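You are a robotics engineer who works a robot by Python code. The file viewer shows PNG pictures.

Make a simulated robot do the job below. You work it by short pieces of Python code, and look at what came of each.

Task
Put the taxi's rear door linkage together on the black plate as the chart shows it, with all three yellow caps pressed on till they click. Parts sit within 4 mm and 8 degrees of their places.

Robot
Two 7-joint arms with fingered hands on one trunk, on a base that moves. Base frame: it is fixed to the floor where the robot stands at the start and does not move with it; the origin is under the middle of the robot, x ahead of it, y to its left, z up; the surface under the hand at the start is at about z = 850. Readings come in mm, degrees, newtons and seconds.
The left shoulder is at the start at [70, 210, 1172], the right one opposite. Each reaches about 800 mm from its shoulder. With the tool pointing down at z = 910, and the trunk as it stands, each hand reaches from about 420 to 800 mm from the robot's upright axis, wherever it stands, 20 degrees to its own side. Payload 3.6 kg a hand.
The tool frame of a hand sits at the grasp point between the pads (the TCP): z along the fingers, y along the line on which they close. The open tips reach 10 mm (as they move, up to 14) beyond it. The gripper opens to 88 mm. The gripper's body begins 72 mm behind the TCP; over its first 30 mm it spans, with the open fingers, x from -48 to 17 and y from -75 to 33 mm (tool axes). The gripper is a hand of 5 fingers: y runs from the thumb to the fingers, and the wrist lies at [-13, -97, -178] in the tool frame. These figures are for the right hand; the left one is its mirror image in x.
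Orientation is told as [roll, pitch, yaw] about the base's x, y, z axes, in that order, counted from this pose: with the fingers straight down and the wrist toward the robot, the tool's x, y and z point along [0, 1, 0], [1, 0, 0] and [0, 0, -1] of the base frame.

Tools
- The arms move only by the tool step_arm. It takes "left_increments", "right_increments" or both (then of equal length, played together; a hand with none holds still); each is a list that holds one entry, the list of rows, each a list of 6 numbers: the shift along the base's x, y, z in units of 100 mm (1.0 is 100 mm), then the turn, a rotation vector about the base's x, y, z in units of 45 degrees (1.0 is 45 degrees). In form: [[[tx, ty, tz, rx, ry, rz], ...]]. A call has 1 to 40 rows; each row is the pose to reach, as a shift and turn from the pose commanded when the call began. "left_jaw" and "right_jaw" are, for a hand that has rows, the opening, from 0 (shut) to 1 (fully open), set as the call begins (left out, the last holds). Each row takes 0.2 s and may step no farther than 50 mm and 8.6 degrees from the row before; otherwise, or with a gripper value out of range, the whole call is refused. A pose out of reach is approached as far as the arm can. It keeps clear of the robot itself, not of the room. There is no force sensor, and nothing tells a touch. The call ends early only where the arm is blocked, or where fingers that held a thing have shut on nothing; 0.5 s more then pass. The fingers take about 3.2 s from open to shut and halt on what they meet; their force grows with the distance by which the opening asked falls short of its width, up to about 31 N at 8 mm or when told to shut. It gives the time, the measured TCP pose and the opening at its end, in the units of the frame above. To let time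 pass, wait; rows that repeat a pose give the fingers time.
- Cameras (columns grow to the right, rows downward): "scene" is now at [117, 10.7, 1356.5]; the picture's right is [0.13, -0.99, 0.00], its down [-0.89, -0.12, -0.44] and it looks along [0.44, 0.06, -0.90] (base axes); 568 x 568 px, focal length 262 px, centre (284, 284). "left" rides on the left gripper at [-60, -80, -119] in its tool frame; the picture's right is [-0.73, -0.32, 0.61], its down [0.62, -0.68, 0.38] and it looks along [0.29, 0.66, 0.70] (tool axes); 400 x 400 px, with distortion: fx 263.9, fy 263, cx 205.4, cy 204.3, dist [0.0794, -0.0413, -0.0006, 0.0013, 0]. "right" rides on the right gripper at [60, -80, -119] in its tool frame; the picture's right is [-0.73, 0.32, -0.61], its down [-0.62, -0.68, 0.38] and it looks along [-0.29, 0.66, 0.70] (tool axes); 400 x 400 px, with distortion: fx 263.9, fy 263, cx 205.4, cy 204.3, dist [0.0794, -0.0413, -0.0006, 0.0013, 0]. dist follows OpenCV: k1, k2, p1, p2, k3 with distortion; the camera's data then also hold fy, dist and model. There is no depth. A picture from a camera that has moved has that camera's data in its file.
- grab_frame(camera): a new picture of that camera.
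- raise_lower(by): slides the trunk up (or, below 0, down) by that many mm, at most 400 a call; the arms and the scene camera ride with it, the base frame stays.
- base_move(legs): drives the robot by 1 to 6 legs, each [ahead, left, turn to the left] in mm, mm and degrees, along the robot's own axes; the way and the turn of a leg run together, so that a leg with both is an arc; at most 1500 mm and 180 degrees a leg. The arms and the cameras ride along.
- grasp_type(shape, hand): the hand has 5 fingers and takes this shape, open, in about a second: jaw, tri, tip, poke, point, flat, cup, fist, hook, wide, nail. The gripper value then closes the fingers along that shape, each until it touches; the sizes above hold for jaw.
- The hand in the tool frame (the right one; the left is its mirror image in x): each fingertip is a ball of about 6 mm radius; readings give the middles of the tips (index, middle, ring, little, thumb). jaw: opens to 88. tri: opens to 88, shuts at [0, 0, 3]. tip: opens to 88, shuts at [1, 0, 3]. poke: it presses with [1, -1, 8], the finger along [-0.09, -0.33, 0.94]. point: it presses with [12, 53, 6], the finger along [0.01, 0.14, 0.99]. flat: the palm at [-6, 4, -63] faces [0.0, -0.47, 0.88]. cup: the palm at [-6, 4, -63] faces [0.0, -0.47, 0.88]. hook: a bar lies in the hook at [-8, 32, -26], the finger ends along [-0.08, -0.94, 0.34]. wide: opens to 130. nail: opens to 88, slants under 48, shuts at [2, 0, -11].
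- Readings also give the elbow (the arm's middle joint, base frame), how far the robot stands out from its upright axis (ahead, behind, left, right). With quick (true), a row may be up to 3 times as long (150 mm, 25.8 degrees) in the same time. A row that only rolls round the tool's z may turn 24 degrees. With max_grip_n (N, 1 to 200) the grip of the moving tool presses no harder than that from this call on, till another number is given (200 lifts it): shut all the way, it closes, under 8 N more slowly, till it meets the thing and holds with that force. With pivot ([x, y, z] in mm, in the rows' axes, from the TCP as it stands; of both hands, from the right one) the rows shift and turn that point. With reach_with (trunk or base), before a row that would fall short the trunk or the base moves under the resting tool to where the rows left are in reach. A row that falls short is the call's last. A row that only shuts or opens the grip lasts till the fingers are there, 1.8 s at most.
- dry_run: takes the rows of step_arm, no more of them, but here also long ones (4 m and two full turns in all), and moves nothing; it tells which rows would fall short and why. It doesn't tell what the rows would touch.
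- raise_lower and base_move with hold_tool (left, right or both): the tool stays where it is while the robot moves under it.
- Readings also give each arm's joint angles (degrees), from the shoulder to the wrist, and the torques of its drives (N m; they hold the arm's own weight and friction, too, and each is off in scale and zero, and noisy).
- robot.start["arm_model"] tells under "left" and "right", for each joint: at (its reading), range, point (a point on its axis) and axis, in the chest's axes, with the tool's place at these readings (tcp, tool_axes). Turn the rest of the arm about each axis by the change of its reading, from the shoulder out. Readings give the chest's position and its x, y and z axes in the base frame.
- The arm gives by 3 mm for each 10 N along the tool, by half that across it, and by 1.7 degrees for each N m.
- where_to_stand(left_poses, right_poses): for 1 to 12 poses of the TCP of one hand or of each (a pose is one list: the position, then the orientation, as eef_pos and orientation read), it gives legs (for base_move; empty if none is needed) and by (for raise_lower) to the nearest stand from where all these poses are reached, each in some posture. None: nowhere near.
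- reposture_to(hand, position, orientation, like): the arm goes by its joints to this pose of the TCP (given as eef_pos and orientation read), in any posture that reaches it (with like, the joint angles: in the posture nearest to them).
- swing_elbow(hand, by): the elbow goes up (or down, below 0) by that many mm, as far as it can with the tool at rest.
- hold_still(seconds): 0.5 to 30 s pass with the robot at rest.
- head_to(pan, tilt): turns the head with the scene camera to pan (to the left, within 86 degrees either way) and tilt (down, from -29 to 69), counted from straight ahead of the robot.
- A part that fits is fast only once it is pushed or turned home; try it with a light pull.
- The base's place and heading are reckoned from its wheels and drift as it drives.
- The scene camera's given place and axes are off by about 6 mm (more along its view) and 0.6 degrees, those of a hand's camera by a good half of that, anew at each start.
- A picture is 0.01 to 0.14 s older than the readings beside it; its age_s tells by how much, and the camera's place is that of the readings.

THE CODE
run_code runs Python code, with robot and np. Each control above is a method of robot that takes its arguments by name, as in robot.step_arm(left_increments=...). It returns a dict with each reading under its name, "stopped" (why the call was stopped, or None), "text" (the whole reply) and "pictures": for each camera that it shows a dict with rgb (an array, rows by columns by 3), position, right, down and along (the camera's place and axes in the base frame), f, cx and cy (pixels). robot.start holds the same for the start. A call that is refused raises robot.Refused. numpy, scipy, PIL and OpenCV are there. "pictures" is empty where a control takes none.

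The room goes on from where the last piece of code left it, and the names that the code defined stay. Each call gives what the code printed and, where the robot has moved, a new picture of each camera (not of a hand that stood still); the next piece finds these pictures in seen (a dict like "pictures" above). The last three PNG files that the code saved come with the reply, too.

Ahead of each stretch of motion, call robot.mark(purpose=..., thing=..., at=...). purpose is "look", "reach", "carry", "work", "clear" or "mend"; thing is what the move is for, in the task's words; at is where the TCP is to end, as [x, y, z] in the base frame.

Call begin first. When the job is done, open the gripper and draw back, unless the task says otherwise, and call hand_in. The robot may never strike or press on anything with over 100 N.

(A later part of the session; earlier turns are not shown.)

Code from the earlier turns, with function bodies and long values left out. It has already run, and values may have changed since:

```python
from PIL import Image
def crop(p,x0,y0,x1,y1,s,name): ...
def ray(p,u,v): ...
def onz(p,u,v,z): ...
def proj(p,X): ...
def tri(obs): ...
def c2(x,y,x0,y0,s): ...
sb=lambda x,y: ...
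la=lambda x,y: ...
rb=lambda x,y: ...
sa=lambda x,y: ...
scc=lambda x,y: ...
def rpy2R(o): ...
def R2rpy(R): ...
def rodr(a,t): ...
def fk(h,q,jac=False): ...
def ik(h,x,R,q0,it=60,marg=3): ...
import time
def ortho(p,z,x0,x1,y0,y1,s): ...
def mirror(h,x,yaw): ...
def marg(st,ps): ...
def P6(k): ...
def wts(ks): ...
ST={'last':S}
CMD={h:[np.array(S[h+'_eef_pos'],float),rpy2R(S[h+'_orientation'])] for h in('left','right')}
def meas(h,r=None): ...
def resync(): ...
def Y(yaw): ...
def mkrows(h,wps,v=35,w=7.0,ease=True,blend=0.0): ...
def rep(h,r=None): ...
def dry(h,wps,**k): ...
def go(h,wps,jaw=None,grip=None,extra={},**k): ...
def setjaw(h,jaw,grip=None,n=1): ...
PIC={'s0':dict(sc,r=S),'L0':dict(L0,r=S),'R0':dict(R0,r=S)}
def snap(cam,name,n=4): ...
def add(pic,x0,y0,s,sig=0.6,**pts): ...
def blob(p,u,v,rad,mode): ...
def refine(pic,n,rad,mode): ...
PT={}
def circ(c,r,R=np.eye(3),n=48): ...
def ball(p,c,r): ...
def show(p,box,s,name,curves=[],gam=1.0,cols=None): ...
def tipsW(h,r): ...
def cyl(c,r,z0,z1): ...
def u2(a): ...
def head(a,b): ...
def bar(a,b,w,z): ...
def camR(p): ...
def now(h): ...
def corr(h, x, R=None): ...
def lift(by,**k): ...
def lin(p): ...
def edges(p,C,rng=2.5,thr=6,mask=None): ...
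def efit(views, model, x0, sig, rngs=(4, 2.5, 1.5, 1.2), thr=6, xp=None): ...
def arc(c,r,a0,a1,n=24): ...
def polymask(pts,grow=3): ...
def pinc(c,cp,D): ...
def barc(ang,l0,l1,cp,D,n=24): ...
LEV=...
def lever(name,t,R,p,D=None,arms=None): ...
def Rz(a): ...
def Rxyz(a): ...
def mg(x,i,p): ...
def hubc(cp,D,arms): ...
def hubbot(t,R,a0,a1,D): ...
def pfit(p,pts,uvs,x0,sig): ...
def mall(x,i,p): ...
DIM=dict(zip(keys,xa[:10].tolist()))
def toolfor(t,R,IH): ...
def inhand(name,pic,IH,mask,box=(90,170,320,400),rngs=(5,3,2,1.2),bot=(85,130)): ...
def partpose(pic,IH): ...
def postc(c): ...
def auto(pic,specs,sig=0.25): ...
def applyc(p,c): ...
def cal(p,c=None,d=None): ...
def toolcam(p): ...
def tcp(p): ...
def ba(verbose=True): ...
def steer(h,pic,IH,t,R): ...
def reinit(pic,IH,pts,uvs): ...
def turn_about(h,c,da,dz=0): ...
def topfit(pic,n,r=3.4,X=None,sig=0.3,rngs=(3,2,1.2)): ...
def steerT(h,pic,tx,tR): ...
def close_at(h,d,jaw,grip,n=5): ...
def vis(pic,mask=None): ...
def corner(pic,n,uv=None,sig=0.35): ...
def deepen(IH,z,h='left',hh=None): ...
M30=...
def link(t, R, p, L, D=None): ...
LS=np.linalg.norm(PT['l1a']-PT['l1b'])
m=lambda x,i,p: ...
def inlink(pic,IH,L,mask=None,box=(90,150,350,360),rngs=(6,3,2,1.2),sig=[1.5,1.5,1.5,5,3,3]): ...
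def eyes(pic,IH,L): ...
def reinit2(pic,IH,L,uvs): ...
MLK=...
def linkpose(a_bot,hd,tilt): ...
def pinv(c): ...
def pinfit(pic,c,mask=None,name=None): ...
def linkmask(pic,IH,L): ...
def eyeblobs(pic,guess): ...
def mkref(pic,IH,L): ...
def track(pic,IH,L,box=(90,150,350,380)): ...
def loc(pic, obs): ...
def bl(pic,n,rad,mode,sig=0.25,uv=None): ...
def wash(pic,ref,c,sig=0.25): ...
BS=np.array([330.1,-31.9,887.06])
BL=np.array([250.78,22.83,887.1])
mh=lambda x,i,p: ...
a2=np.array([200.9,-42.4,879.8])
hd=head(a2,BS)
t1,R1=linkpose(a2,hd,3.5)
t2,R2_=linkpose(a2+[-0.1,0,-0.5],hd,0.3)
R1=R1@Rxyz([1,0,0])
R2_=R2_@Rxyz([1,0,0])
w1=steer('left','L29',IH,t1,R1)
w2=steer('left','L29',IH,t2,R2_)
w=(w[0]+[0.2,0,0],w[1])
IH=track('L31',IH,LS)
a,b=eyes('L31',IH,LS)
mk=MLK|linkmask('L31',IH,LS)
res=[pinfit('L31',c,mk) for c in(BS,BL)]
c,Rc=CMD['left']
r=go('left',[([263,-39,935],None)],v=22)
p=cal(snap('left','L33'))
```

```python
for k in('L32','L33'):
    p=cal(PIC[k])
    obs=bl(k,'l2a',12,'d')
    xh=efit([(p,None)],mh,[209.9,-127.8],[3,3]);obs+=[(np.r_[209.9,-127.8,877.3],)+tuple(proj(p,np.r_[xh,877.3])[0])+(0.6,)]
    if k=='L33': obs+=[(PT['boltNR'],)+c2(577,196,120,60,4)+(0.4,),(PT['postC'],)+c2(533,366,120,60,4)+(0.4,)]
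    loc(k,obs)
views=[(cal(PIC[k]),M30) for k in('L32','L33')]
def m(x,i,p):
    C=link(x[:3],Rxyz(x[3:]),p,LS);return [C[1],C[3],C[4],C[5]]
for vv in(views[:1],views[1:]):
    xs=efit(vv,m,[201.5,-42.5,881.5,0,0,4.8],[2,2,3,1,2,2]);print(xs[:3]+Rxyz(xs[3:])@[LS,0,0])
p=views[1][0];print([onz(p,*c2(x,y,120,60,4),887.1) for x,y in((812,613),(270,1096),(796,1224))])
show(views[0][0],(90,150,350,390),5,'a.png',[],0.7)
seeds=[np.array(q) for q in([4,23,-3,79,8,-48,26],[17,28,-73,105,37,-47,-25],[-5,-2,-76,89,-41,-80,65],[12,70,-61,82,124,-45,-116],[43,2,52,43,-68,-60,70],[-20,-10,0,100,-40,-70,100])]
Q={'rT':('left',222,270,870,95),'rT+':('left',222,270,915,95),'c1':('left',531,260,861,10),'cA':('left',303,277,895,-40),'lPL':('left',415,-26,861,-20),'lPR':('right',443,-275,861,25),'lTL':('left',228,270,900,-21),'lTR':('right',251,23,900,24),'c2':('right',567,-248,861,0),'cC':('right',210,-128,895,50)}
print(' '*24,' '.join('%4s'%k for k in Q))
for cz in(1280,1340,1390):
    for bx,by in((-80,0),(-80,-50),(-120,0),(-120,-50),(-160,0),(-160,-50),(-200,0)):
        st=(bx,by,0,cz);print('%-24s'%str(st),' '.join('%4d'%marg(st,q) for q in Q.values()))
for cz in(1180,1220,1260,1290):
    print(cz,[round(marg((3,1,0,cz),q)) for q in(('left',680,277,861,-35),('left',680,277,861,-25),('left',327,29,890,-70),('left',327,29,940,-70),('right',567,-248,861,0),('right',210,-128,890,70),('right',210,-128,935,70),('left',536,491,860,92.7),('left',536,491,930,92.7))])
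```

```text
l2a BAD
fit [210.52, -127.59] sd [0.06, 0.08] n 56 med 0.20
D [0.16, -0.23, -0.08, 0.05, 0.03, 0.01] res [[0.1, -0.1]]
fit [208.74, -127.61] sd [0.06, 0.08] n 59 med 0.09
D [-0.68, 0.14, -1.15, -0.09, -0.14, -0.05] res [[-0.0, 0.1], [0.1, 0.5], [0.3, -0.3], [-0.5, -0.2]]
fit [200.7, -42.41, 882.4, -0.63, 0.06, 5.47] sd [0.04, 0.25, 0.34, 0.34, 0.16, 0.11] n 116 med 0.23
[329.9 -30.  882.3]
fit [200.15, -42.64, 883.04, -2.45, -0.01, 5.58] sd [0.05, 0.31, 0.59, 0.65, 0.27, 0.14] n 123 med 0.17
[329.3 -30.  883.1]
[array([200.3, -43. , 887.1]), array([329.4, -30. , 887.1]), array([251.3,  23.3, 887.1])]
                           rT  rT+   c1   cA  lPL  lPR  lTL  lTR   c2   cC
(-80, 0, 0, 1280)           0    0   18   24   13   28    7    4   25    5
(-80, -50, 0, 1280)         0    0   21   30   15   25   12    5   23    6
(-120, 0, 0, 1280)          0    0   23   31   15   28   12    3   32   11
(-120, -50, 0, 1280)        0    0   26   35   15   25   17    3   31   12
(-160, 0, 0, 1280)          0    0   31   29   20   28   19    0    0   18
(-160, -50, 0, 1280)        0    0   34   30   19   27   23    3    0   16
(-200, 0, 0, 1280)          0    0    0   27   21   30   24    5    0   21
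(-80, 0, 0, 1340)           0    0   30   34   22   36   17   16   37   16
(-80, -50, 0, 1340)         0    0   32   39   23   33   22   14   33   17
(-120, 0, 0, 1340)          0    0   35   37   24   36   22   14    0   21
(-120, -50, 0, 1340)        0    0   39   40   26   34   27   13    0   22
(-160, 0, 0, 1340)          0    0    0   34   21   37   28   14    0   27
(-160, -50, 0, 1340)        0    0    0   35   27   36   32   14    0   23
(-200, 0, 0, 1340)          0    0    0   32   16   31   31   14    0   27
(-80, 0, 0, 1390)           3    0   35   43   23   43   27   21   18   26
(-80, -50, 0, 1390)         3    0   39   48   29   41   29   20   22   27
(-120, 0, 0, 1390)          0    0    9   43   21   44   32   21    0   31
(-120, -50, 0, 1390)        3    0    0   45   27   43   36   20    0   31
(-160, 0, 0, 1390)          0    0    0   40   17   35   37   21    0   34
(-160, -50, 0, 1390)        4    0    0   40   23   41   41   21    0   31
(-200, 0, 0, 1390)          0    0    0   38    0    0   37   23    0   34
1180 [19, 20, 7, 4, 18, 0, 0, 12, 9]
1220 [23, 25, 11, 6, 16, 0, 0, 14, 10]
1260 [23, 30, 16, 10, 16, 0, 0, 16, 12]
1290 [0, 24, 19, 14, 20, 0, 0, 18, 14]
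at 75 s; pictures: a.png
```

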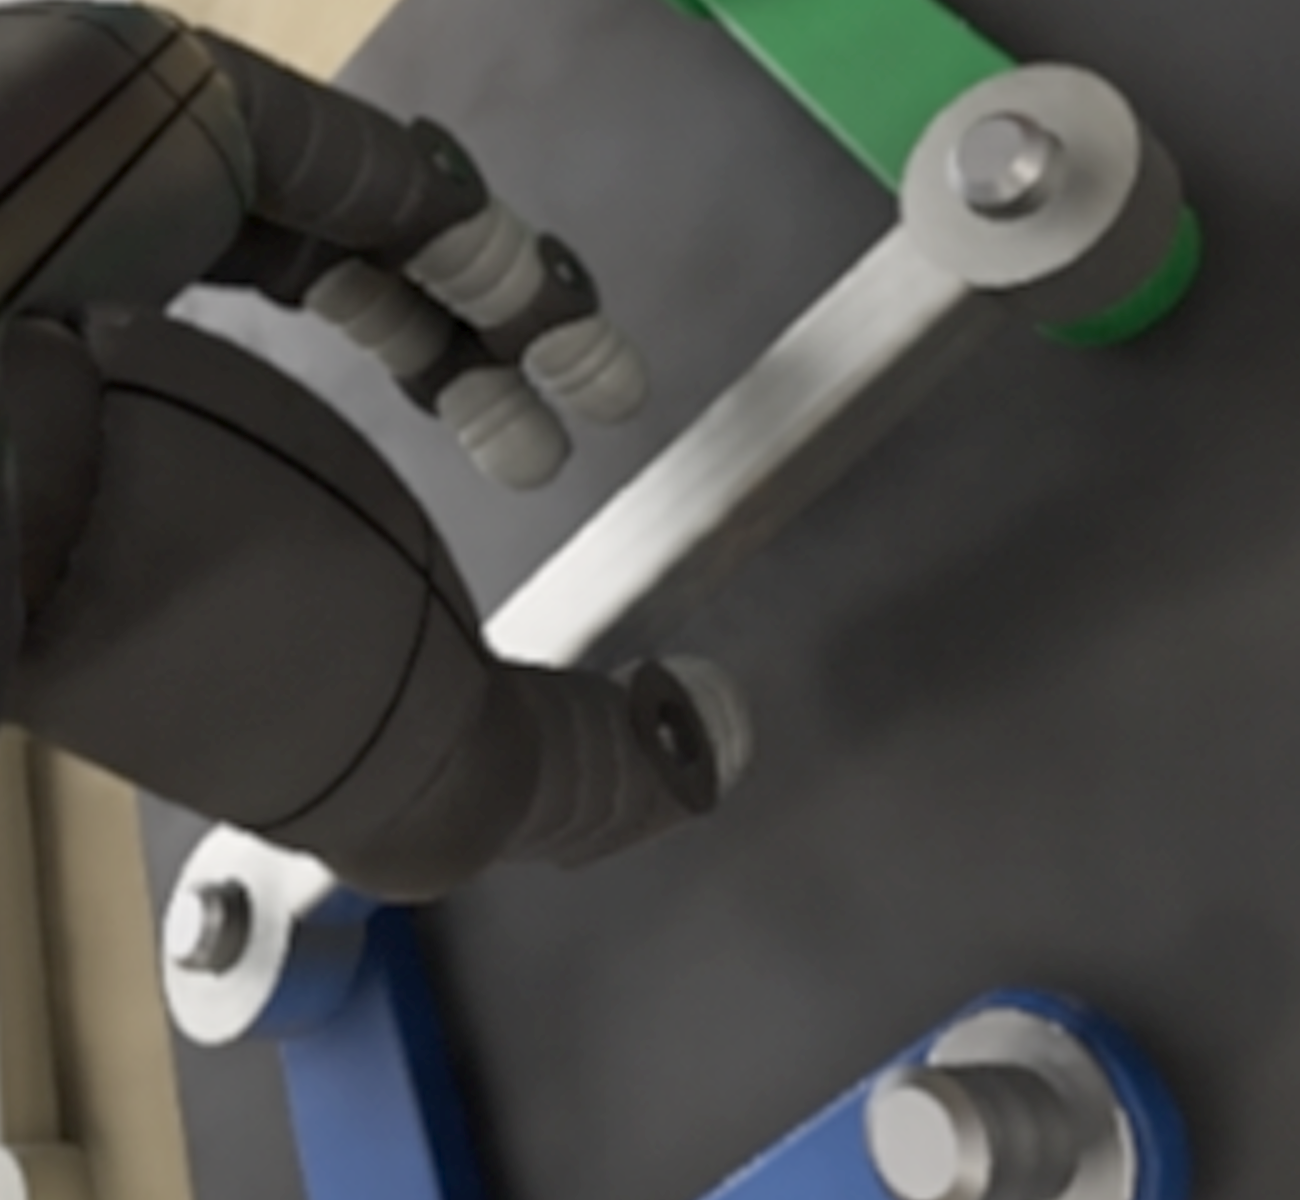

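```python
show(PIC['L5'],(220,0,400,260),5,'a.png',[],0.6)
p=cal(PIC['L5'])
for uv in((275,168),(293,150),(360,151),(395,175),(399,200),(385,228)):
    print(uv,[onz(p,*uv,z)[:2] for z in(50,150,250)])
Q['lTR2']=('right',251,23,882,30)
print(' '*24,' '.join('%4s'%k for k in Q))
for cz in(1280,1340,1390):
    for bx,by,th in((-120,-110,0),(-120,-150,0),(-100,-130,0),(-100,0,-15),(-100,-40,-10),(-100,-50,-15),(-120,-80,-10),(-120,30,-22)):
        st=(bx,by,th,cz);print('%-24s'%str(st),' '.join('%4d'%marg(st,q) for q in Q.values()))
```

```text
(275, 168) [array([ -23.2, -381.8]), array([  -9.6, -299.9]), array([   4. , -217.9])]
(293, 150) [array([-150.7, -376.3]), array([-126. , -294.7]), array([-101.2, -213.2])]
(360, 151) [array([-290.9,  -97.8]), array([-254. ,  -40.6]), array([-217. ,   16.6])]
(395, 175) [array([-264.9,   82.5]), array([-230.2,  124. ]), array([-195.5,  165.4])]
(399, 200) [array([-189.6,  160.5]), array([-161.4,  195.2]), array([-133.3,  229.8])]
(385, 228) [array([-76.5, 199.8]), array([-58.3, 231. ]), array([-40. , 262.3])]
                           rT  rT+   c1   cA  lPL  lPR  lTL  lTR   c2   cC lTR2
(-120, -110, 0, 1280)       0    0   30   35   16   23   25    4   26   14    7
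(-120, -150, 0, 1280)       0    0   33   32   18   21   26    3   21   10    6
(-100, -130, 0, 1280)       0    0   29   36   16   21   23    4   26   11    7
(-100, 0, -15, 1280)        0    0   18   21   12   26    6    4    0   17    6
(-100, -40, -10, 1280)      0    0   21   25   15   25   11    4   21   15    7
(-100, -50, -15, 1280)      0    0   22   20   15   25   12    5    0   17    8
(-120, -80, -10, 1280)      0    0   26   27   17   25   18    4    0   15    8
(-120, 30, -22, 1280)       0    0   18   19   11   29    4    4    0   18   10
(-120, -110, 0, 1340)       3    0   27   39   26   32   29   11    0   19   15
(-120, -150, 0, 1340)       4    0    0   35   27   31   27   10    0   16   14
(-100, -130, 0, 1340)       4    0   37   40   26   30   22   11   22   17   15
(-100, 0, -15, 1340)        0    0   28   21   20   35   16   13    0   23   16
(-100, -40, -10, 1340)      0    0   32   29   22   34   21   12    0   22   16
(-100, -50, -15, 1340)      0    0   32   18   22   35   22   12    0   20   17
(-120, -80, -10, 1340)      0    0   37   32   24   34   15   12    0   19   16
(-120, 30, -22, 1340)       0    0   28   17   20   21   15   14    0   24   18
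(-120, -110, 0, 1390)       6    3    0   41   33   41   38   15    0   27   17
(-120, -150, 0, 1390)       7    5    0   36   37   37   39   14    0   25   16
(-100, -130, 0, 1390)       7    4    0   41   35   39   32   16    0   26   15
(-100, 0, -15, 1390)        4    0   38   32   30   35   26   22    0   30   25
(-100, -40, -10, 1390)      3    0   42   43   32   39   17   20    0   29   22
(-100, -50, -15, 1390)      3    0   42   29   31   32   31   17    0   28   18
(-120, -80, -10, 1390)      5    0   31   44   34   33   17   15    0   27   16
(-120, 30, -22, 1390)       4    0   38   24   30    0   25   22    0   30   24
at 75 s; pictures: a.png
```

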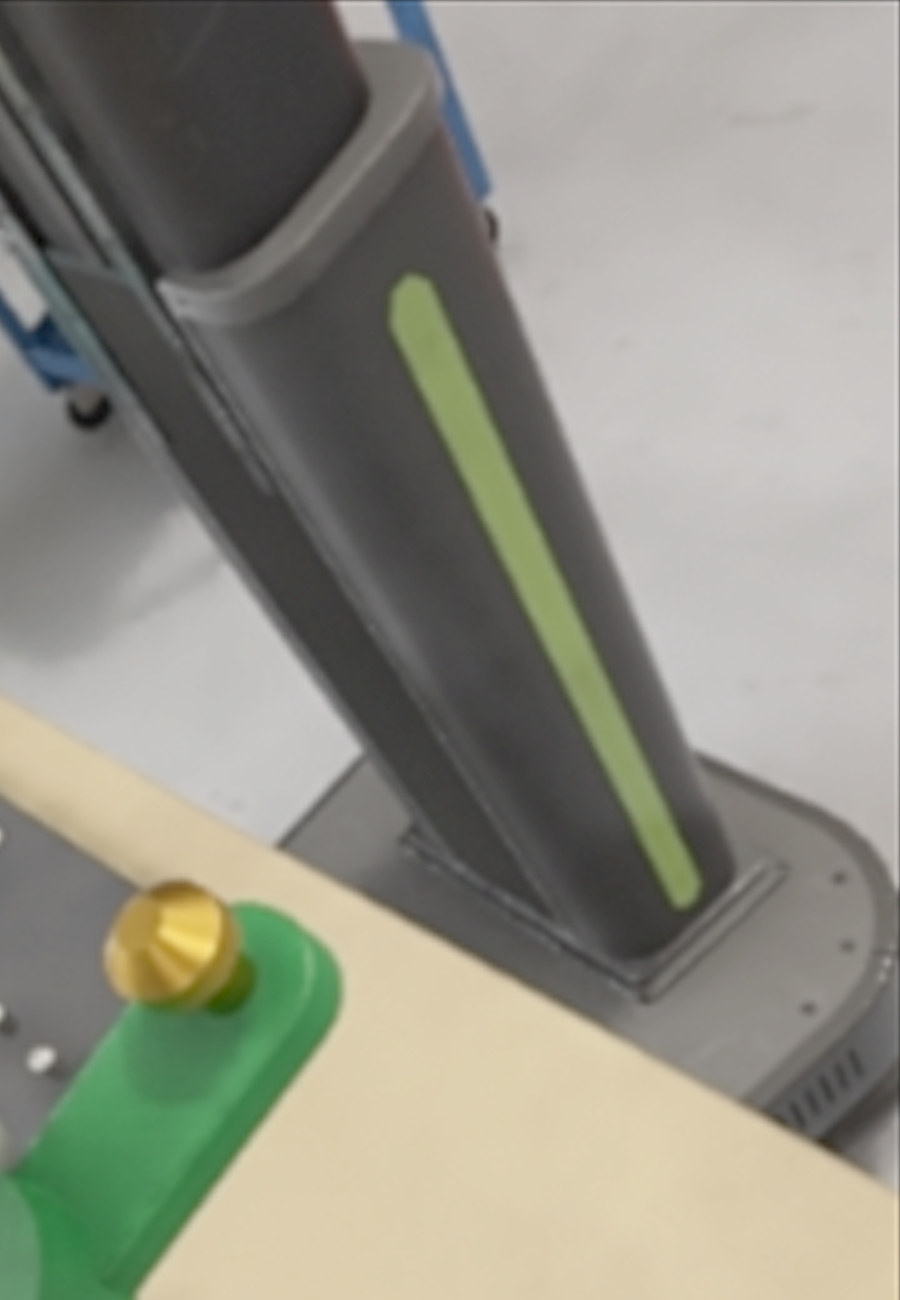

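```python
for cz in(1290,1305,1320):
    print(cz,[round(marg((28,160,0,cz),q)) for q in(('left',536,491,860,-87.3),('left',222,270,869,-85),('left',222,270,925,-85),('left',680,277,861,-35),('left',327,29,890,-70),('left',327,29,940,-70),('left',531,260,861,5),('left',303,277,890,-75),('left',303,277,940,-75))])
robot.mark(purpose='reach',thing='red lever',at=[536,491,860])
def base(legs,**k):
    r0=ST['last'];r=robot.base_move(legs=legs,**k);ST['last']=r
    a=np.array(r0['robot x, y, heading']);b=np.array(r['robot x, y, heading']);Rr=Rz(b[2]-a[2])
    for h in CMD: CMD[h]=[Rr@(CMD[h][0]-np.r_[a[:2],0])+np.r_[b[:2],0],Rr@CMD[h][1]]
    print(b,r['stopped'],r['stands out']);rep('left');return r
r=base([[25,160,0]])
time.sleep(0.3)
s=cal(snap('scene','s34'));p=cal(snap('left','L34'))
show(s,(150,170,500,400),4,'a.png',[circ(PT[n],4) for n in('l2a','l2b','postA','postC','boltFR','boltFL','redhub','cap1','cap2','cap3','knob')])
dry('left',[([420,360,985],-88),([536,491,978],-87.3)],blend=2,v=45)
```

```text
1290 [13, 8, 0, 33, 15, 10, 11, 12, 4]
1305 [14, 10, 0, 34, 16, 11, 14, 14, 6]
1320 [14, 13, 0, 32, 18, 13, 17, 17, 9]
[ 25.8 156.4  -0.3] None [533.0, 267.0, 407.0, 282.0]
t 77.5 stopped None | left [286.1 116.  934.4] [  2.2  -1.5 -90.2] cmd [285.2 117.6 935. ] [  2.5  -1.2 -89.8] w 28.4
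   q [ 18.8  30.1 -71.7 115.5  37.5 -54.8 -20.6] tq [3.81, 0.86, 2.51, 6.3, 0.05, 0.41, 0.05] elb [ 196.1  498.2 1125.5] chest [  27.5  153.9 1386.5]
13 rows: every row is in reach
left fingertips at the last pose, as now bent (base frame): [[531.0, 469.0, 974.0], [545.0, 469.0, 974.0], [558.0, 497.0, 1024.0], [567.0, 499.0, 1029.0], [536.0, 512.0, 974.0]]
at 77 s; pictures: scene, right, left, a.png
```

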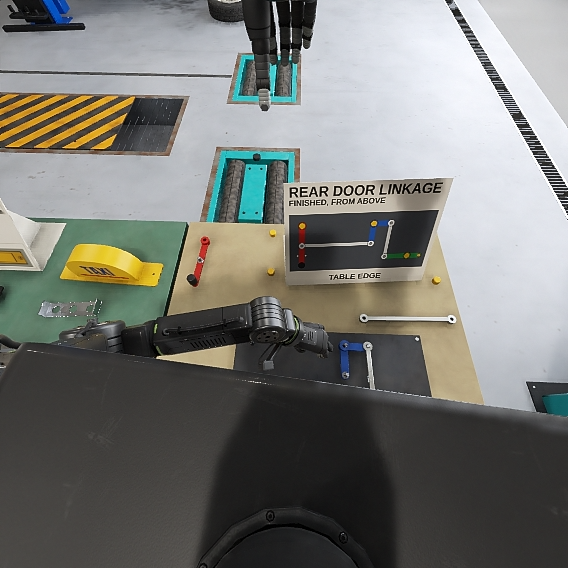

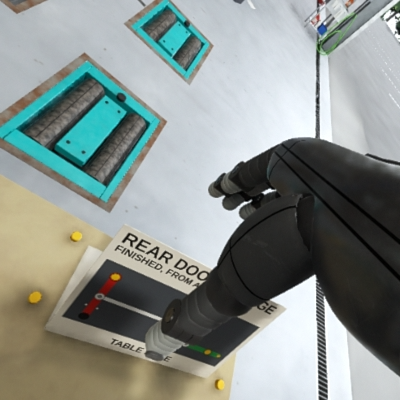

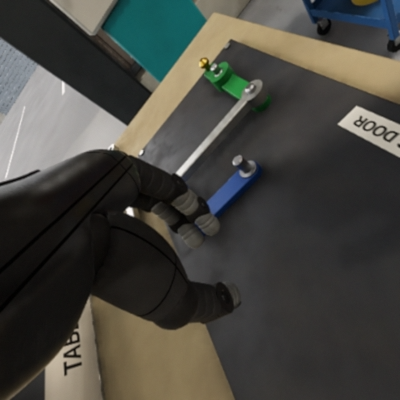

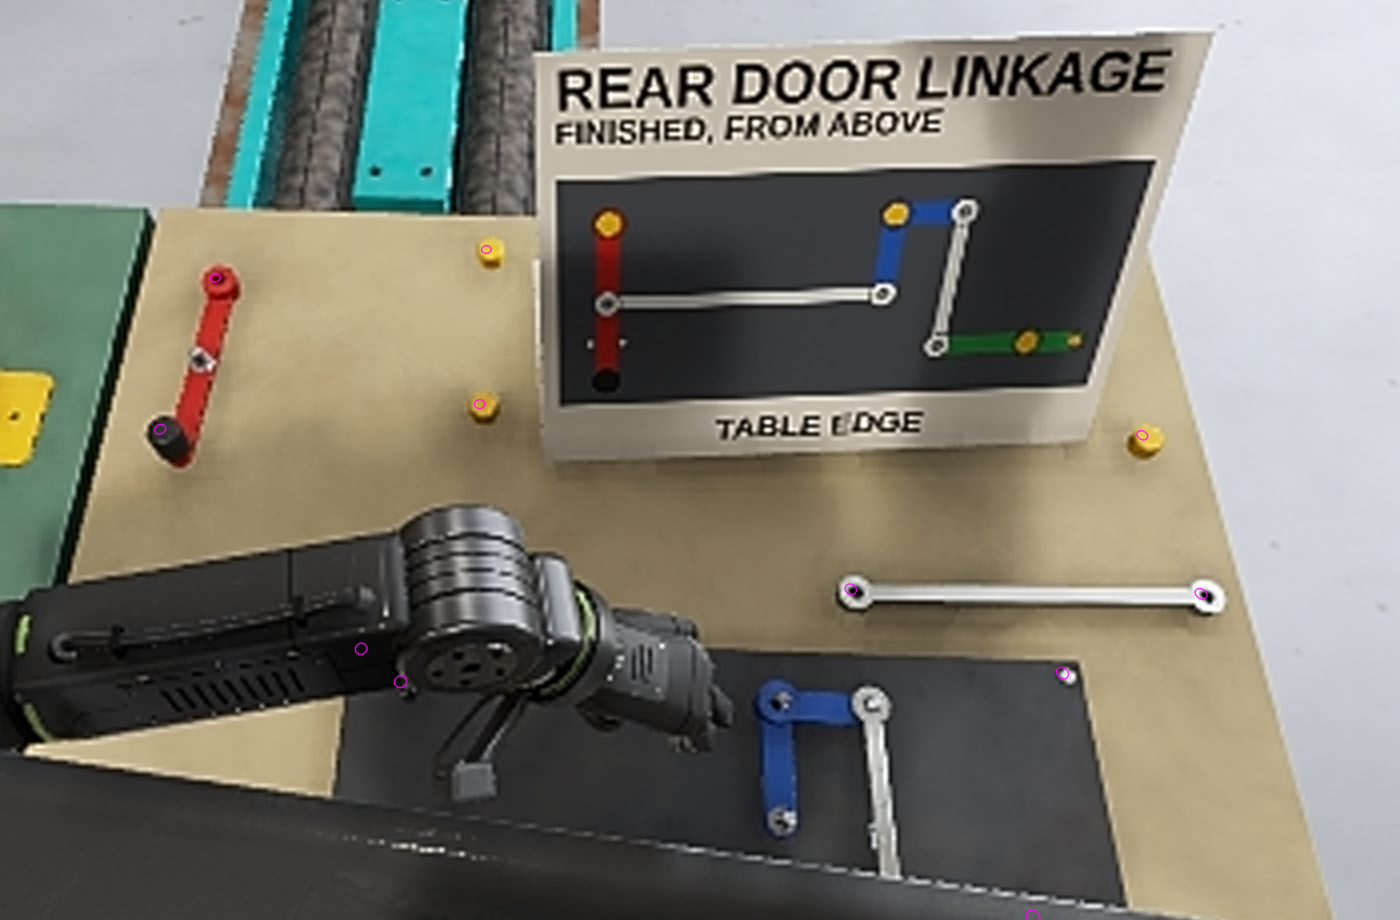

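```python
_snap=snap
def snap(cam,name,n=4):
    p=_snap(cam,name,n);p['DS']=np.r_[[1.2]*3,[.16]*3];return p
r=go('left',[([420,360,985],-88),([535,490,978],-87.3)],blend=2,v=45,jaw=40)
r=lift(-82)
time.sleep(0.4)
p=cal(snap('left','L35'));s=snap('scene','s35');print(tcp(PIC['L35'])[0],r['left_fingertips']);vis('L35')
LEV['red']['arms']=[(0,74.8,1),(0,150,0)]
show(p,(0,0,400,400),3,'a.png',lever('red',np.r_[PT['redhub'][:2],851.2],Rz(182.7),p),0.8)
```

```text
t 81.3 stopped None | left [535.6 490.5 978.3] [ -0.4  -0.2 -87.9] cmd [535. 490. 978.] [  0.    0.  -87.3] w 37.2
   q [ 45.7  49.5 -56.   59.1 106.1 -74.  -94.2] tq [7.71, 7.2, 3.93, 2.53, 0.33, 0.07, 0.03] elb [ 263.6  582.5 1245.7] chest [  28.7  156.5 1388.3]
t 82.9 stopped None | left [535.5 490.4 896.7] [ -0.4  -0.2 -87.9] cmd [534.  490.7 894.1] [  0.    0.  -87.3] w 37.2
   q [ 45.9  49.5 -56.3  59.1 106.3 -73.9 -94.2] tq [7.78, 6.16, 3.95, 1.8, 0.36, 0.01, -0.06] elb [ 265.1  580.5 1163. ] chest [  27.7  157.2 1304.4]
[535.2 491.  895.2] [[-6.6, 26.2, 3.0], [8.2, 26.1, 4.2], [20.5, -6.0, -46.8], [30.4, -7.1, -52.0], [0.3, -26.6, 2.5]]
bluehub (np.float64(215.0), np.float64(140.1)); bp1 (np.float64(206.6), np.float64(195.1)); cBL (np.float64(144.6), np.float64(54.4)); cap1 (np.float64(168.8), np.float64(104.0)); cap2 (np.float64(114.3), np.float64(17.3)); chBL (np.float64(185.9), np.float64(68.3)); chbl (np.float64(59.4), np.float64(10.9)); chc (np.float64(81.1), np.float64(13.1)); chg (np.float64(84.9), np.float64(17.0)); chk (np.float64(122.8), np.float64(44.4)); chr (np.float64(67.8), np.float64(28.1)); chy (np.float64(5.2), np.float64(10.0)); knob (np.float64(317.2), np.float64(175.9)); redhub (np.float64(145.6), np.float64(335.7));
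at 83 s; pictures: scene, right, left, a.png
```

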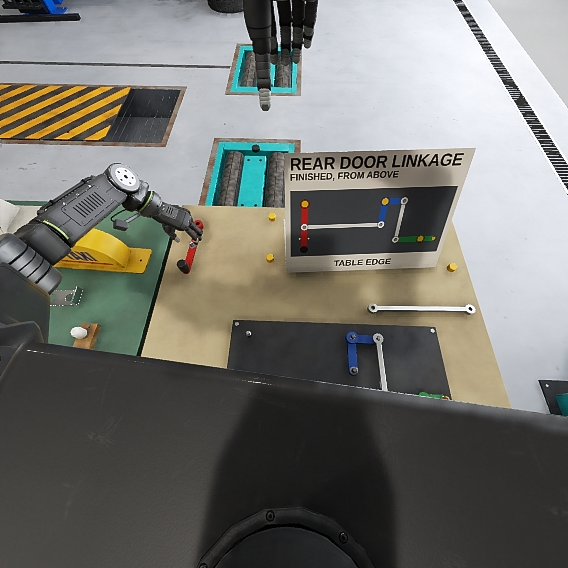

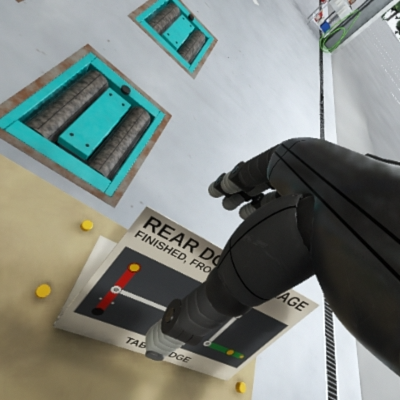

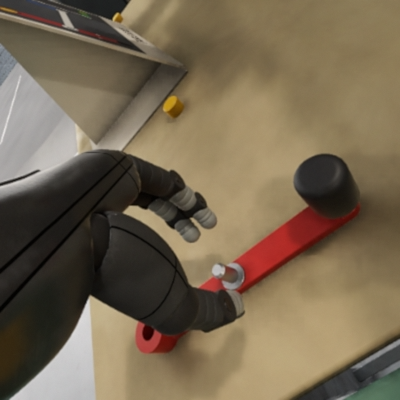

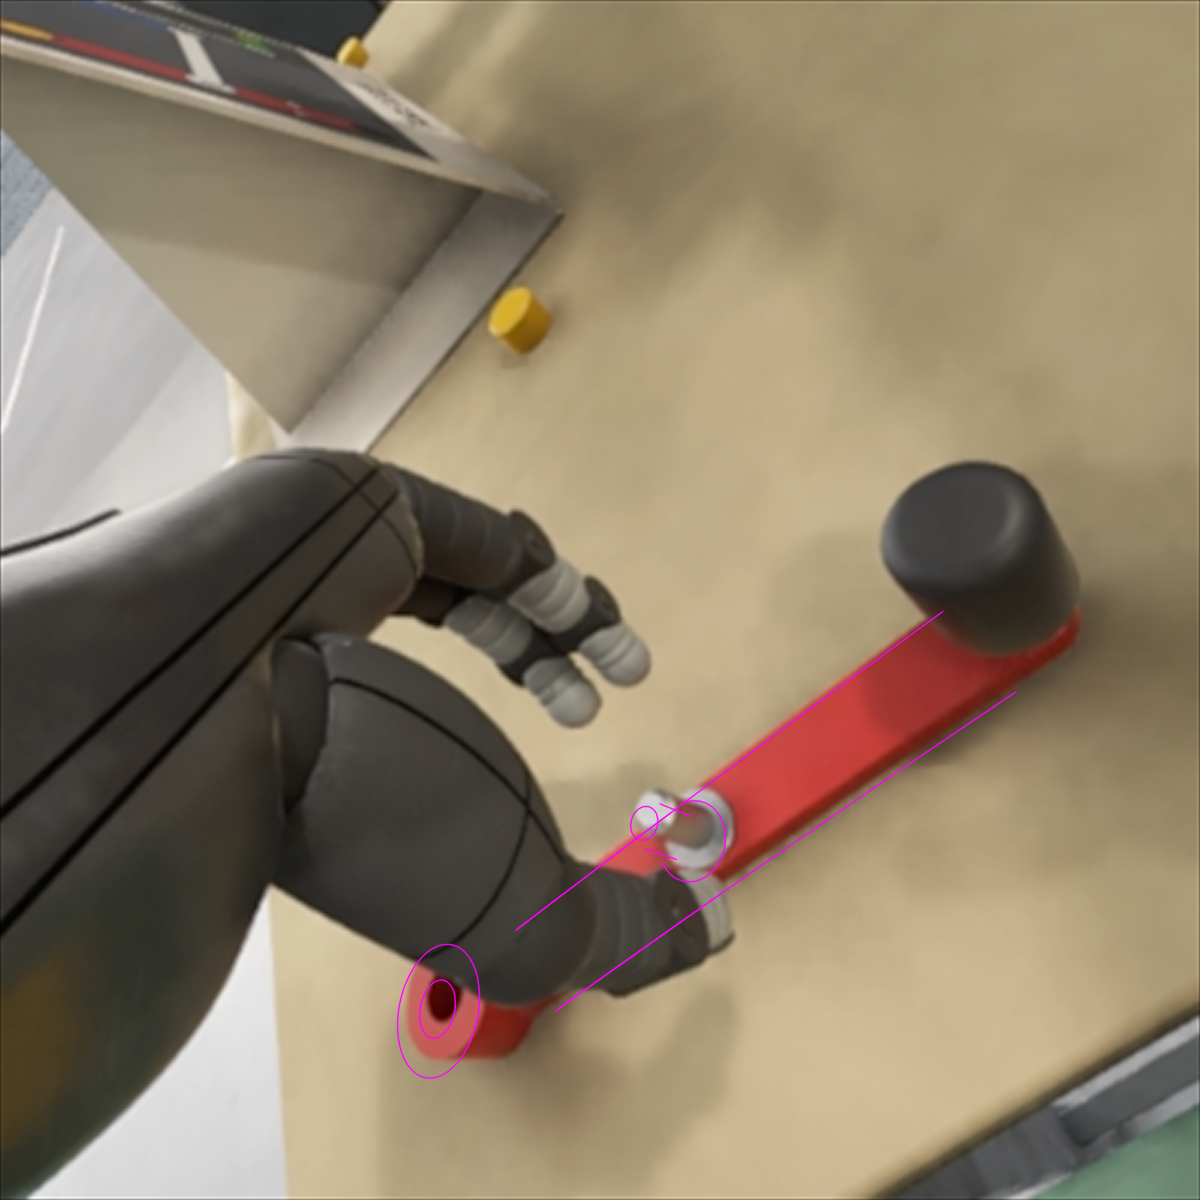

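```python
M40=polymask([(0,183),(40,170),(88,150),(125,152),(175,170),(203,195),(218,222),(196,244),(174,245),(191,286),(240,290),(246,315),(205,334),(165,337),(92,297),(60,352),(0,400)],2)
DR=dict(DIM,ro=12.3,w=8.3,rw=8.8)
def redc(t,R,p,D,l,knob=True,lk=155,rk=10.5,zk=44):
    cp=R.T@(p['position']-t)
    C=hubc(cp,D,None)+barc(0,18,l-12,cp,D,14)+barc(0,l+12,lk-20,cp,D,20)+pinc(np.array([l,0,0.]),cp,D)
    a=head([0,0],cp);k=np.sign(cp[1]);C.append(arc([0,0,0],D['ro'],k*50,a+k*75,10))
    if knob:
        c=np.array([lk,0,0.]);a=head(c,cp);dd=np.hypot(*(cp-c)[:2]);b=np.degrees(np.arccos(rk/dd))
        for k in(1,-1): n=u2(a+k*b)*rk;C.append(np.linspace(c+n+[0,0,14],c+n+[0,0,zk-6],12))
    return [c@R.T+t for c in C]
p=cal(PIC['L35'])
q=onz(p,*c2(441,999,0,0,3),868.3);q2=onz(p,*c2(650,812,0,0,3),878.3);print(q,q2,head(q,q2))
m=lambda x,i,p:redc(x[:3]+(np.r_[x[9:11],0] if i else 0),Rz(x[3]),p,dict(DR,ro=x[4],w=x[5],rh=x[7]),x[6],rk=x[8])
xr=efit([(p,M40),(cal(PIC['L0']),None)],m,np.r_[q[:2],851.1,head(q,q2),12.3,8.3,74.8,6.1,10.5,1.5,1.5],[2,2,0.3,1,.7,.7,.3,.1,.7,2,2],rngs=(3,2,1.5,1.2))
show(p,(125,140,370,365),5,'a.png',m(xr,0,p),0.8)
```

```text
[618.1 493.1 868.3] [542.8 489.7 878.3] -177.4128770954752
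fit [617.76, 492.04, 850.01, -177.59, 13.7, 9.7, 74.89, 5.73, 12.35, 2.31, 2.75] sd [0.06, 0.09, 0.1, 0.04, 0.07, 0.03, 0.07, 0.08, 0.06, 0.11, 0.12] n 395 med 0.16
at 83 s; pictures: a.png
```

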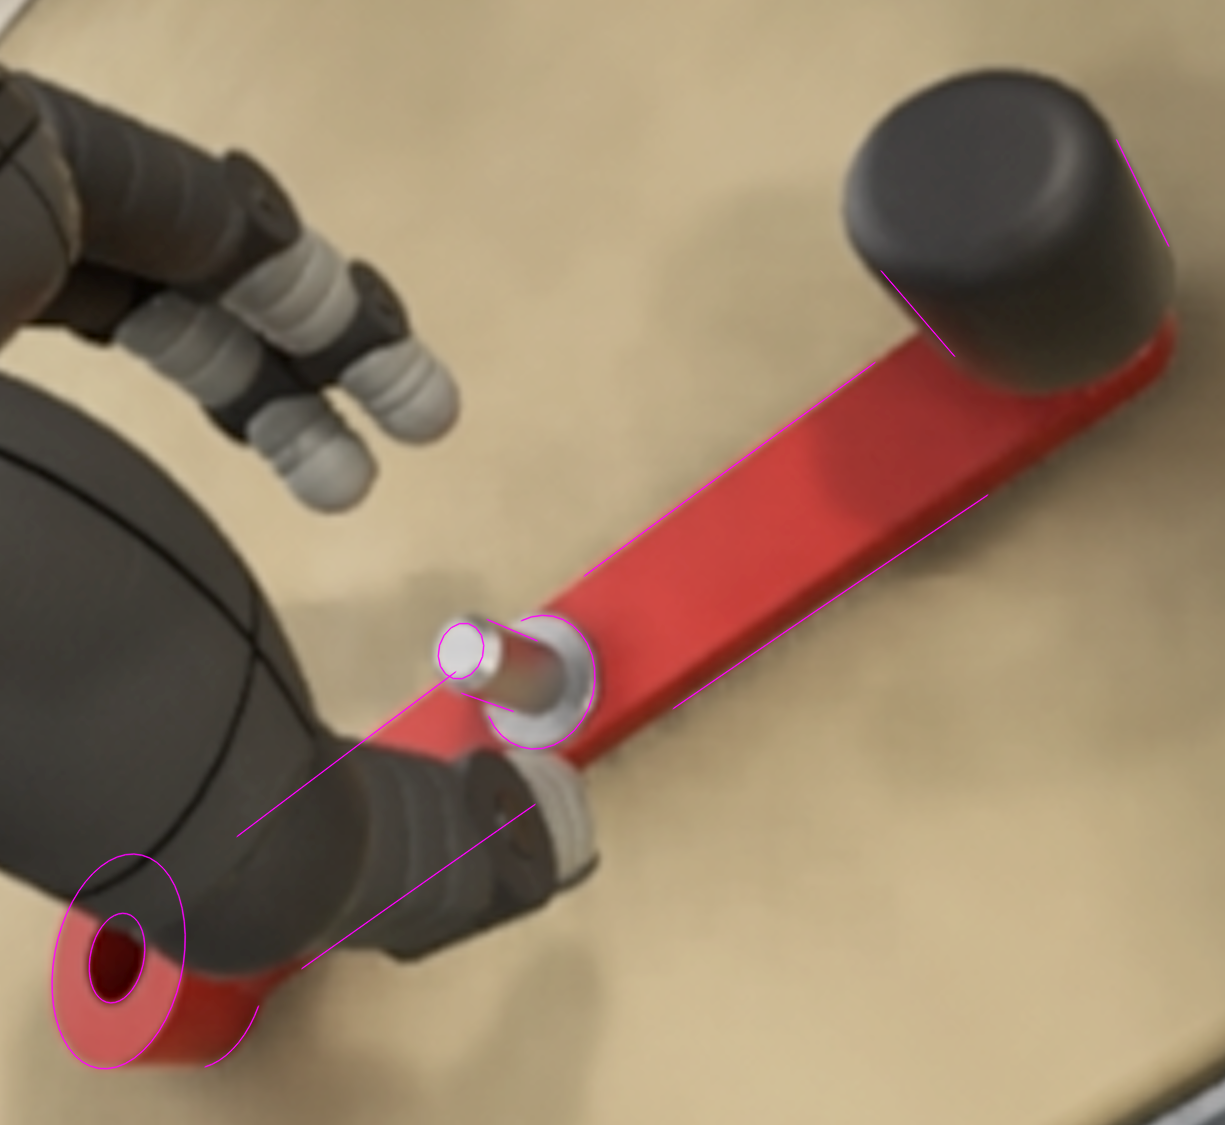

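```python
DR=dict(DIM)
m=lambda x,i,p:redc(x[:3],Rz(x[3]),p,DR,74.9,rk=12.1)
xr=efit([(p,M40)],m,xr[:4],[2,2,1,1],rngs=(2,1.5,1.2))
tx=xr[:3]+u2(xr[3])*85;tx[2]=(xr[2]+851.1)/2+9.2;tR=Rxyz([-2,0,0])@Y(xr[3]+90);print(tx,R2rpy(tR))
w=steerT('left','L35',tx,tR);dry('left',[w],v=10)
r=go('left',[w],v=10)
time.sleep(0.3)
p=cal(snap('left','L36'));x,R=tcp(PIC['L36']);print(x,r['left_fingertips'])
IH=[R.T@(xr[:3]-x),R.T@Rz(xr[3])]
def inred(pic,IH,mask,box=(70,110,370,360),rngs=(4,3,2,1.2),sig=[3,3,3,6,4,4]):
    q=toolcam(PIC[pic]);m=lambda x,i,p:redc(x[:3],IH[1]@Rxyz(x[3:]),p,DR,74.9,rk=12.1)
    x=efit([(q,mask)],m,np.r_[IH[0],0,0,0],sig,rngs=rngs,thr=5)
    show(q,box,4.5,'a.png',m(x,0,q),0.7)
    return [x[:3],IH[1]@Rxyz(x[3:])]
IH=inred('L36',IH,M40);partpose('L36',IH);print('grasp pt in tool',IH[0]+IH[1]@[85,0,0])
```

```text
fit [617.66, 491.75, 849.95, -177.75] sd [0.04, 0.06, 0.07, 0.03] n 162 med 0.18
[532.7 488.4 859.7] [ -0.1  -2.  -87.7]
6 rows: every row is in reach
left fingertips at the last pose, as now bent (base frame): [[527.0, 462.0, 859.0], [542.0, 462.0, 858.0], [553.0, 497.0, 908.0], [562.0, 499.0, 913.0], [532.0, 515.0, 857.0]]
t 84.6 stopped None | left [531.2 489.6 860.6] [  0.3  -2.4 -87.5] cmd [531.5 488.1 858.7] [  0.5  -1.9 -87.1] w 37.7
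   q [  43.    45.9  -54.7   52.   107.8  -72.4 -101.1] tq [7.54, 6.97, 3.46, 1.78, 0.37, 0.09, -0.07] elb [ 265.3  569.5 1146.8] chest [  27.7  157.2 1304.4]
[531.3 488.6 859.7] [[-6.6, 26.2, 3.0], [8.2, 26.1, 4.2], [20.5, -6.0, -46.8], [30.4, -7.1, -52.0], [0.3, -26.6, 2.5]]
fit [86.22, 0.95, 10.45, -0.13, -0.16, 0.01] sd [0.04, 0.08, 0.04, 0.21, 0.08, 0.06] n 171 med 0.11
part [617.6 491.1 849.7] [  -0.1   -0.2 -177.7]
grasp pt in tool [1.2 0.6 9.8]
at 85 s; pictures: scene, left, a.png
```

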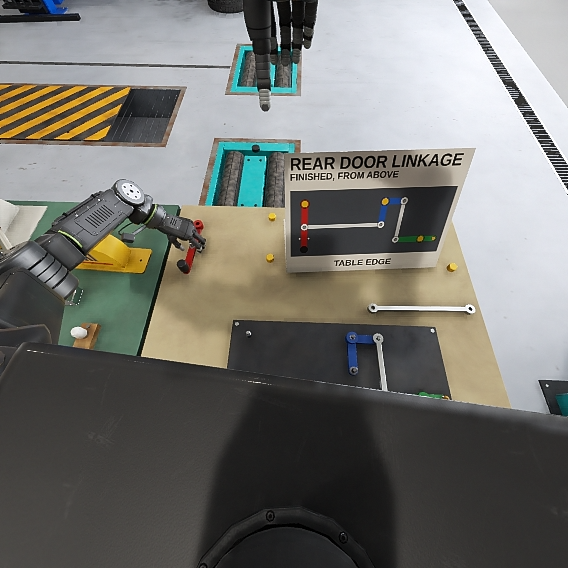

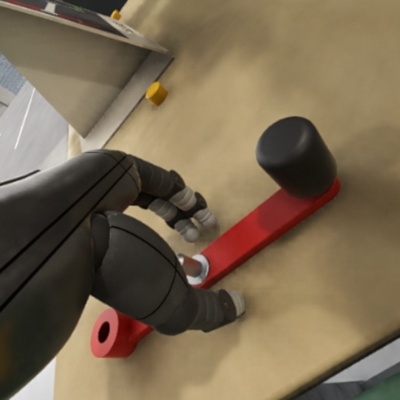

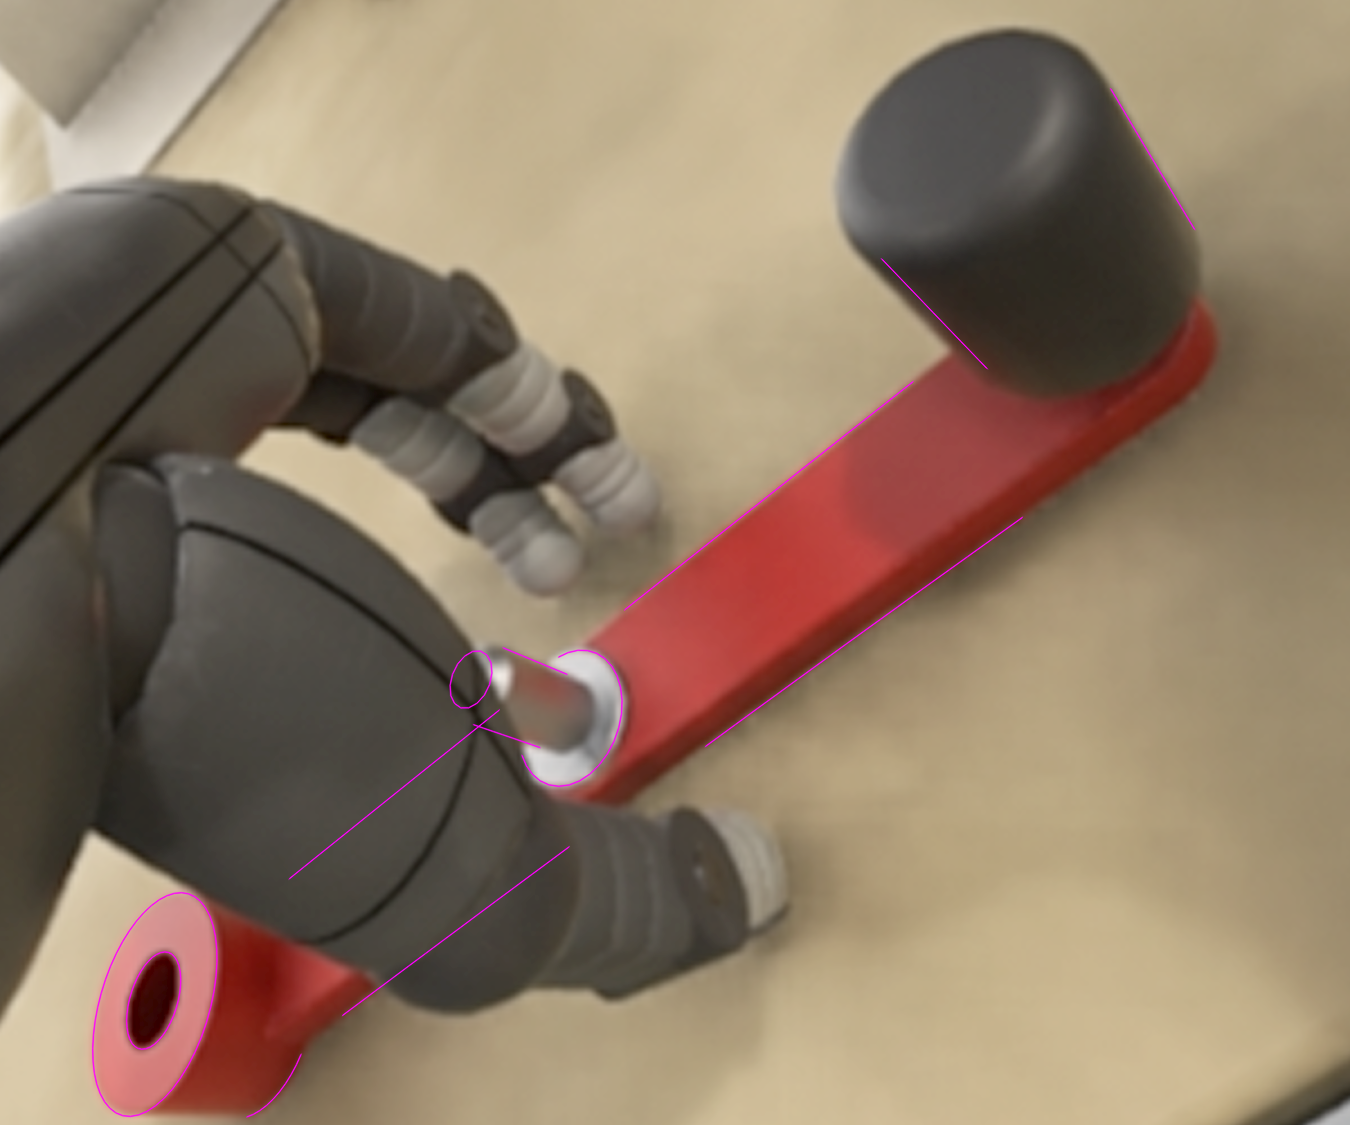

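```python
r=close_at('left',[0.3,0,-2.0],14,200,n=7)
time.sleep(0.3)
snap('left','L37')
MRD=polymask([(0,183),(40,170),(88,150),(125,152),(178,178),(212,208),(224,232),(196,256),(180,252),(188,274),(218,268),(232,274),(236,293),(203,310),(186,320),(165,321),(92,297),(60,352),(0,400)],2)
IH=inred('L37',IH,MRD,rngs=(6,4,3,2,1.2));partpose('L37',IH);print('grasp pt in tool',IH[0]+IH[1]@[85,0,0])
```

```text
t 86.5 stopped None | left [532.  488.5 860.3] [  0.4  -2.4 -87.4] cmd [531.8 488.1 856.7] [  0.5  -1.9 -87.1] w 17.4
   q [  43.    45.6  -54.7   51.5  107.8  -72.4 -101.3] tq [7.15, 6.59, 2.88, 1.12, 0.05, -0.13, -0.11] elb [ 267.3  568.6 1144. ] chest [  27.5  156.8 1304.4]
[[-6.8, 15.6, 3.3], [7.9, 15.2, 3.0], [21.5, -5.1, -53.9], [31.2, -6.8, -59.3], [-0.9, -13.6, 2.1]]
fit [85.62, -3.28, 9.1, -0.18, -0.04, 2.98] sd [0.04, 0.08, 0.05, 0.21, 0.1, 0.08] n 153 med 0.09
part [616.2 495.2 851.4] [  -0.3   -0.1 -174.8]
grasp pt in tool [0.7 0.8 8.6]
at 86 s; pictures: scene, left, a.png
```

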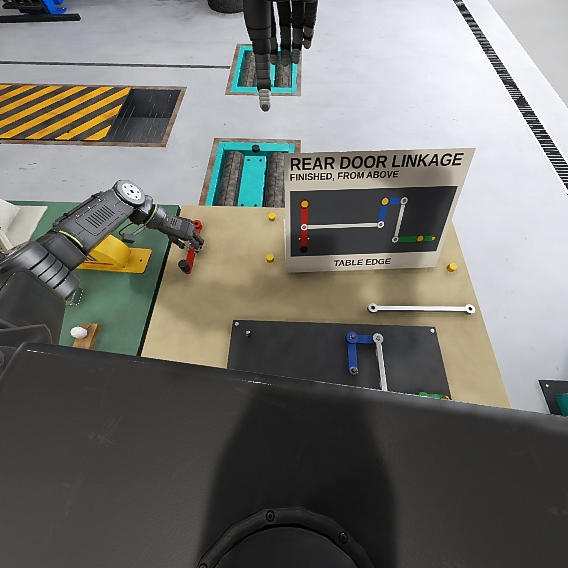

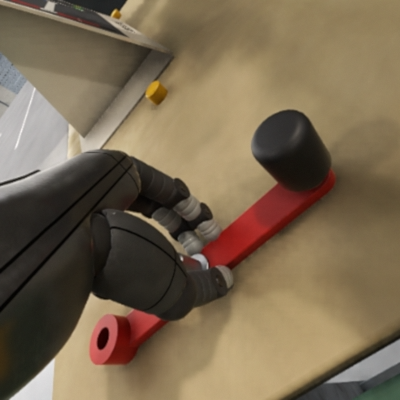

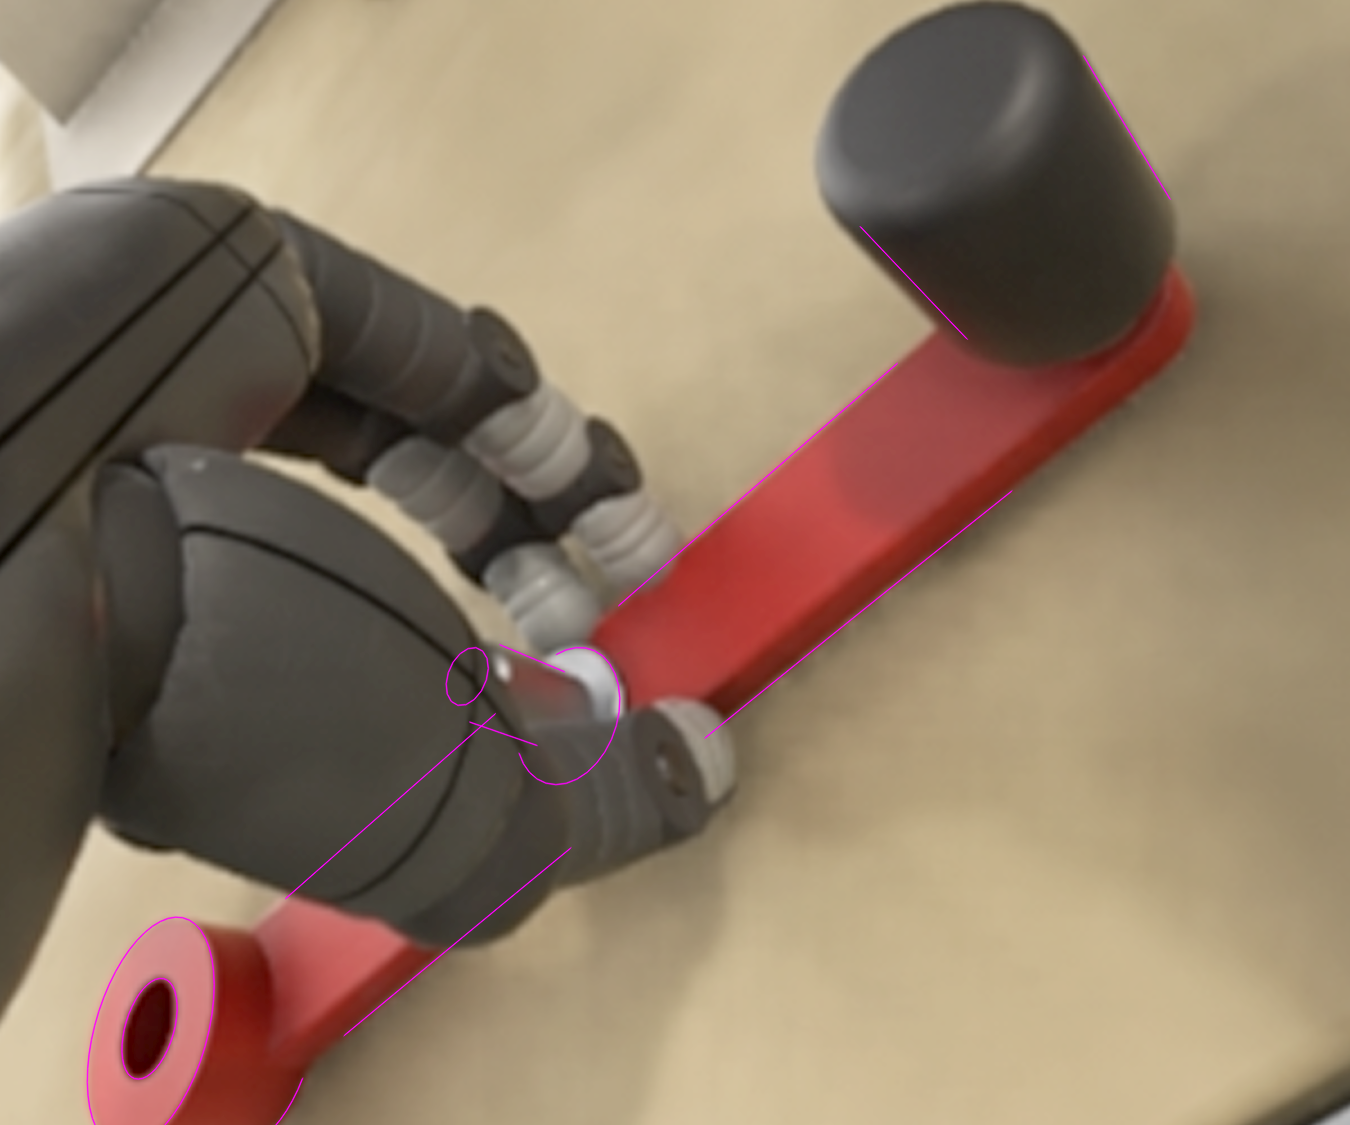

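```python
robot.mark(purpose='carry',thing='red lever',at=[217,269,869])
r=go('left',[(CMD['left'][0]+[0,0,22],None)],v=7);print(r['left_fingertips'])
time.sleep(0.2)
snap('left','L38')
IH=inred('L38',IH,MRD,rngs=(7,5,3,2,1.2),box=(70,100,370,375));partpose('L38',IH);print('grasp pt in tool',IH[0]+IH[1]@[85,0,0])
```

```text
t 88.1 stopped stopped in row 6 (left hand): the held thing left the tool; the commanded pose is now the measured one | left [533.2 487.9 880.4] [  0.4  -2.5 -87.5] cmd [531.8 488.1 878.7] [  0.5  -1.9 -87.1] w 11.6
   q [ 43.4  47.9 -54.1  55.9 107.5 -73.2 -98.1] tq [7.7, 7.15, 3.62, 2.27, 0.38, 0.08, 0.05] elb [ 262.3  576.8 1153.4] chest [  27.9  157.4 1304.4]
!! time_s: 88.1
left_eef_pos: [533.2, 487.9, 880.4]
left_orientation: [0.4, -2.5, -87.5]
left_gripper_width: 11.6
left_shape: tri
left_fingertips: [[-6.9, 13.1, 4.1], [7.7, 13.2, 3.4], [21.6, -6.0, -48.3], [30.2, -6.6, -53.4], [-0.9, -13.5, 3.0]]
left_joint angles: [43.4, 47.9, -54.1, 55.9, 107.5, -73.2, -98.1]
left_joint torques: [7.7, 7.15, 3.62, 2.27, 0.38, 0.08, 0.05]
left_elbow: [262.3, 576.8, 1153.4]
right_eef_pos: [494.4, 225.8, 1325.0]
right_orientation: [-0.2, 0.0, -0.3]
right_gripper_width: 87.8
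right_shape: jaw
right_fingertips: [[4.6, 48.8, 2.1], [-8.3, 49.5, 2.5], [-22.9, 50.2, 0.2],
[[-6.9, 13.1, 4.1], [7.7, 13.2, 3.4], [21.6, -6.0, -48.3], [30.2, -6.6, -53.4], [-0.9, -13.5, 3.0]]
fit [83.91, -11.95, 11.8, -26.71, -3.49, 1.86] sd [0.19, 0.22, 0.21, 0.68, 0.32, 0.23] n 29 med 0.22
part [617.  502.6 867.8] [ -26.9   -3.6 -172.8]
grasp pt in tool [-0.6 -4.9  6.2]
at 88 s; pictures: scene, left, a.png
```

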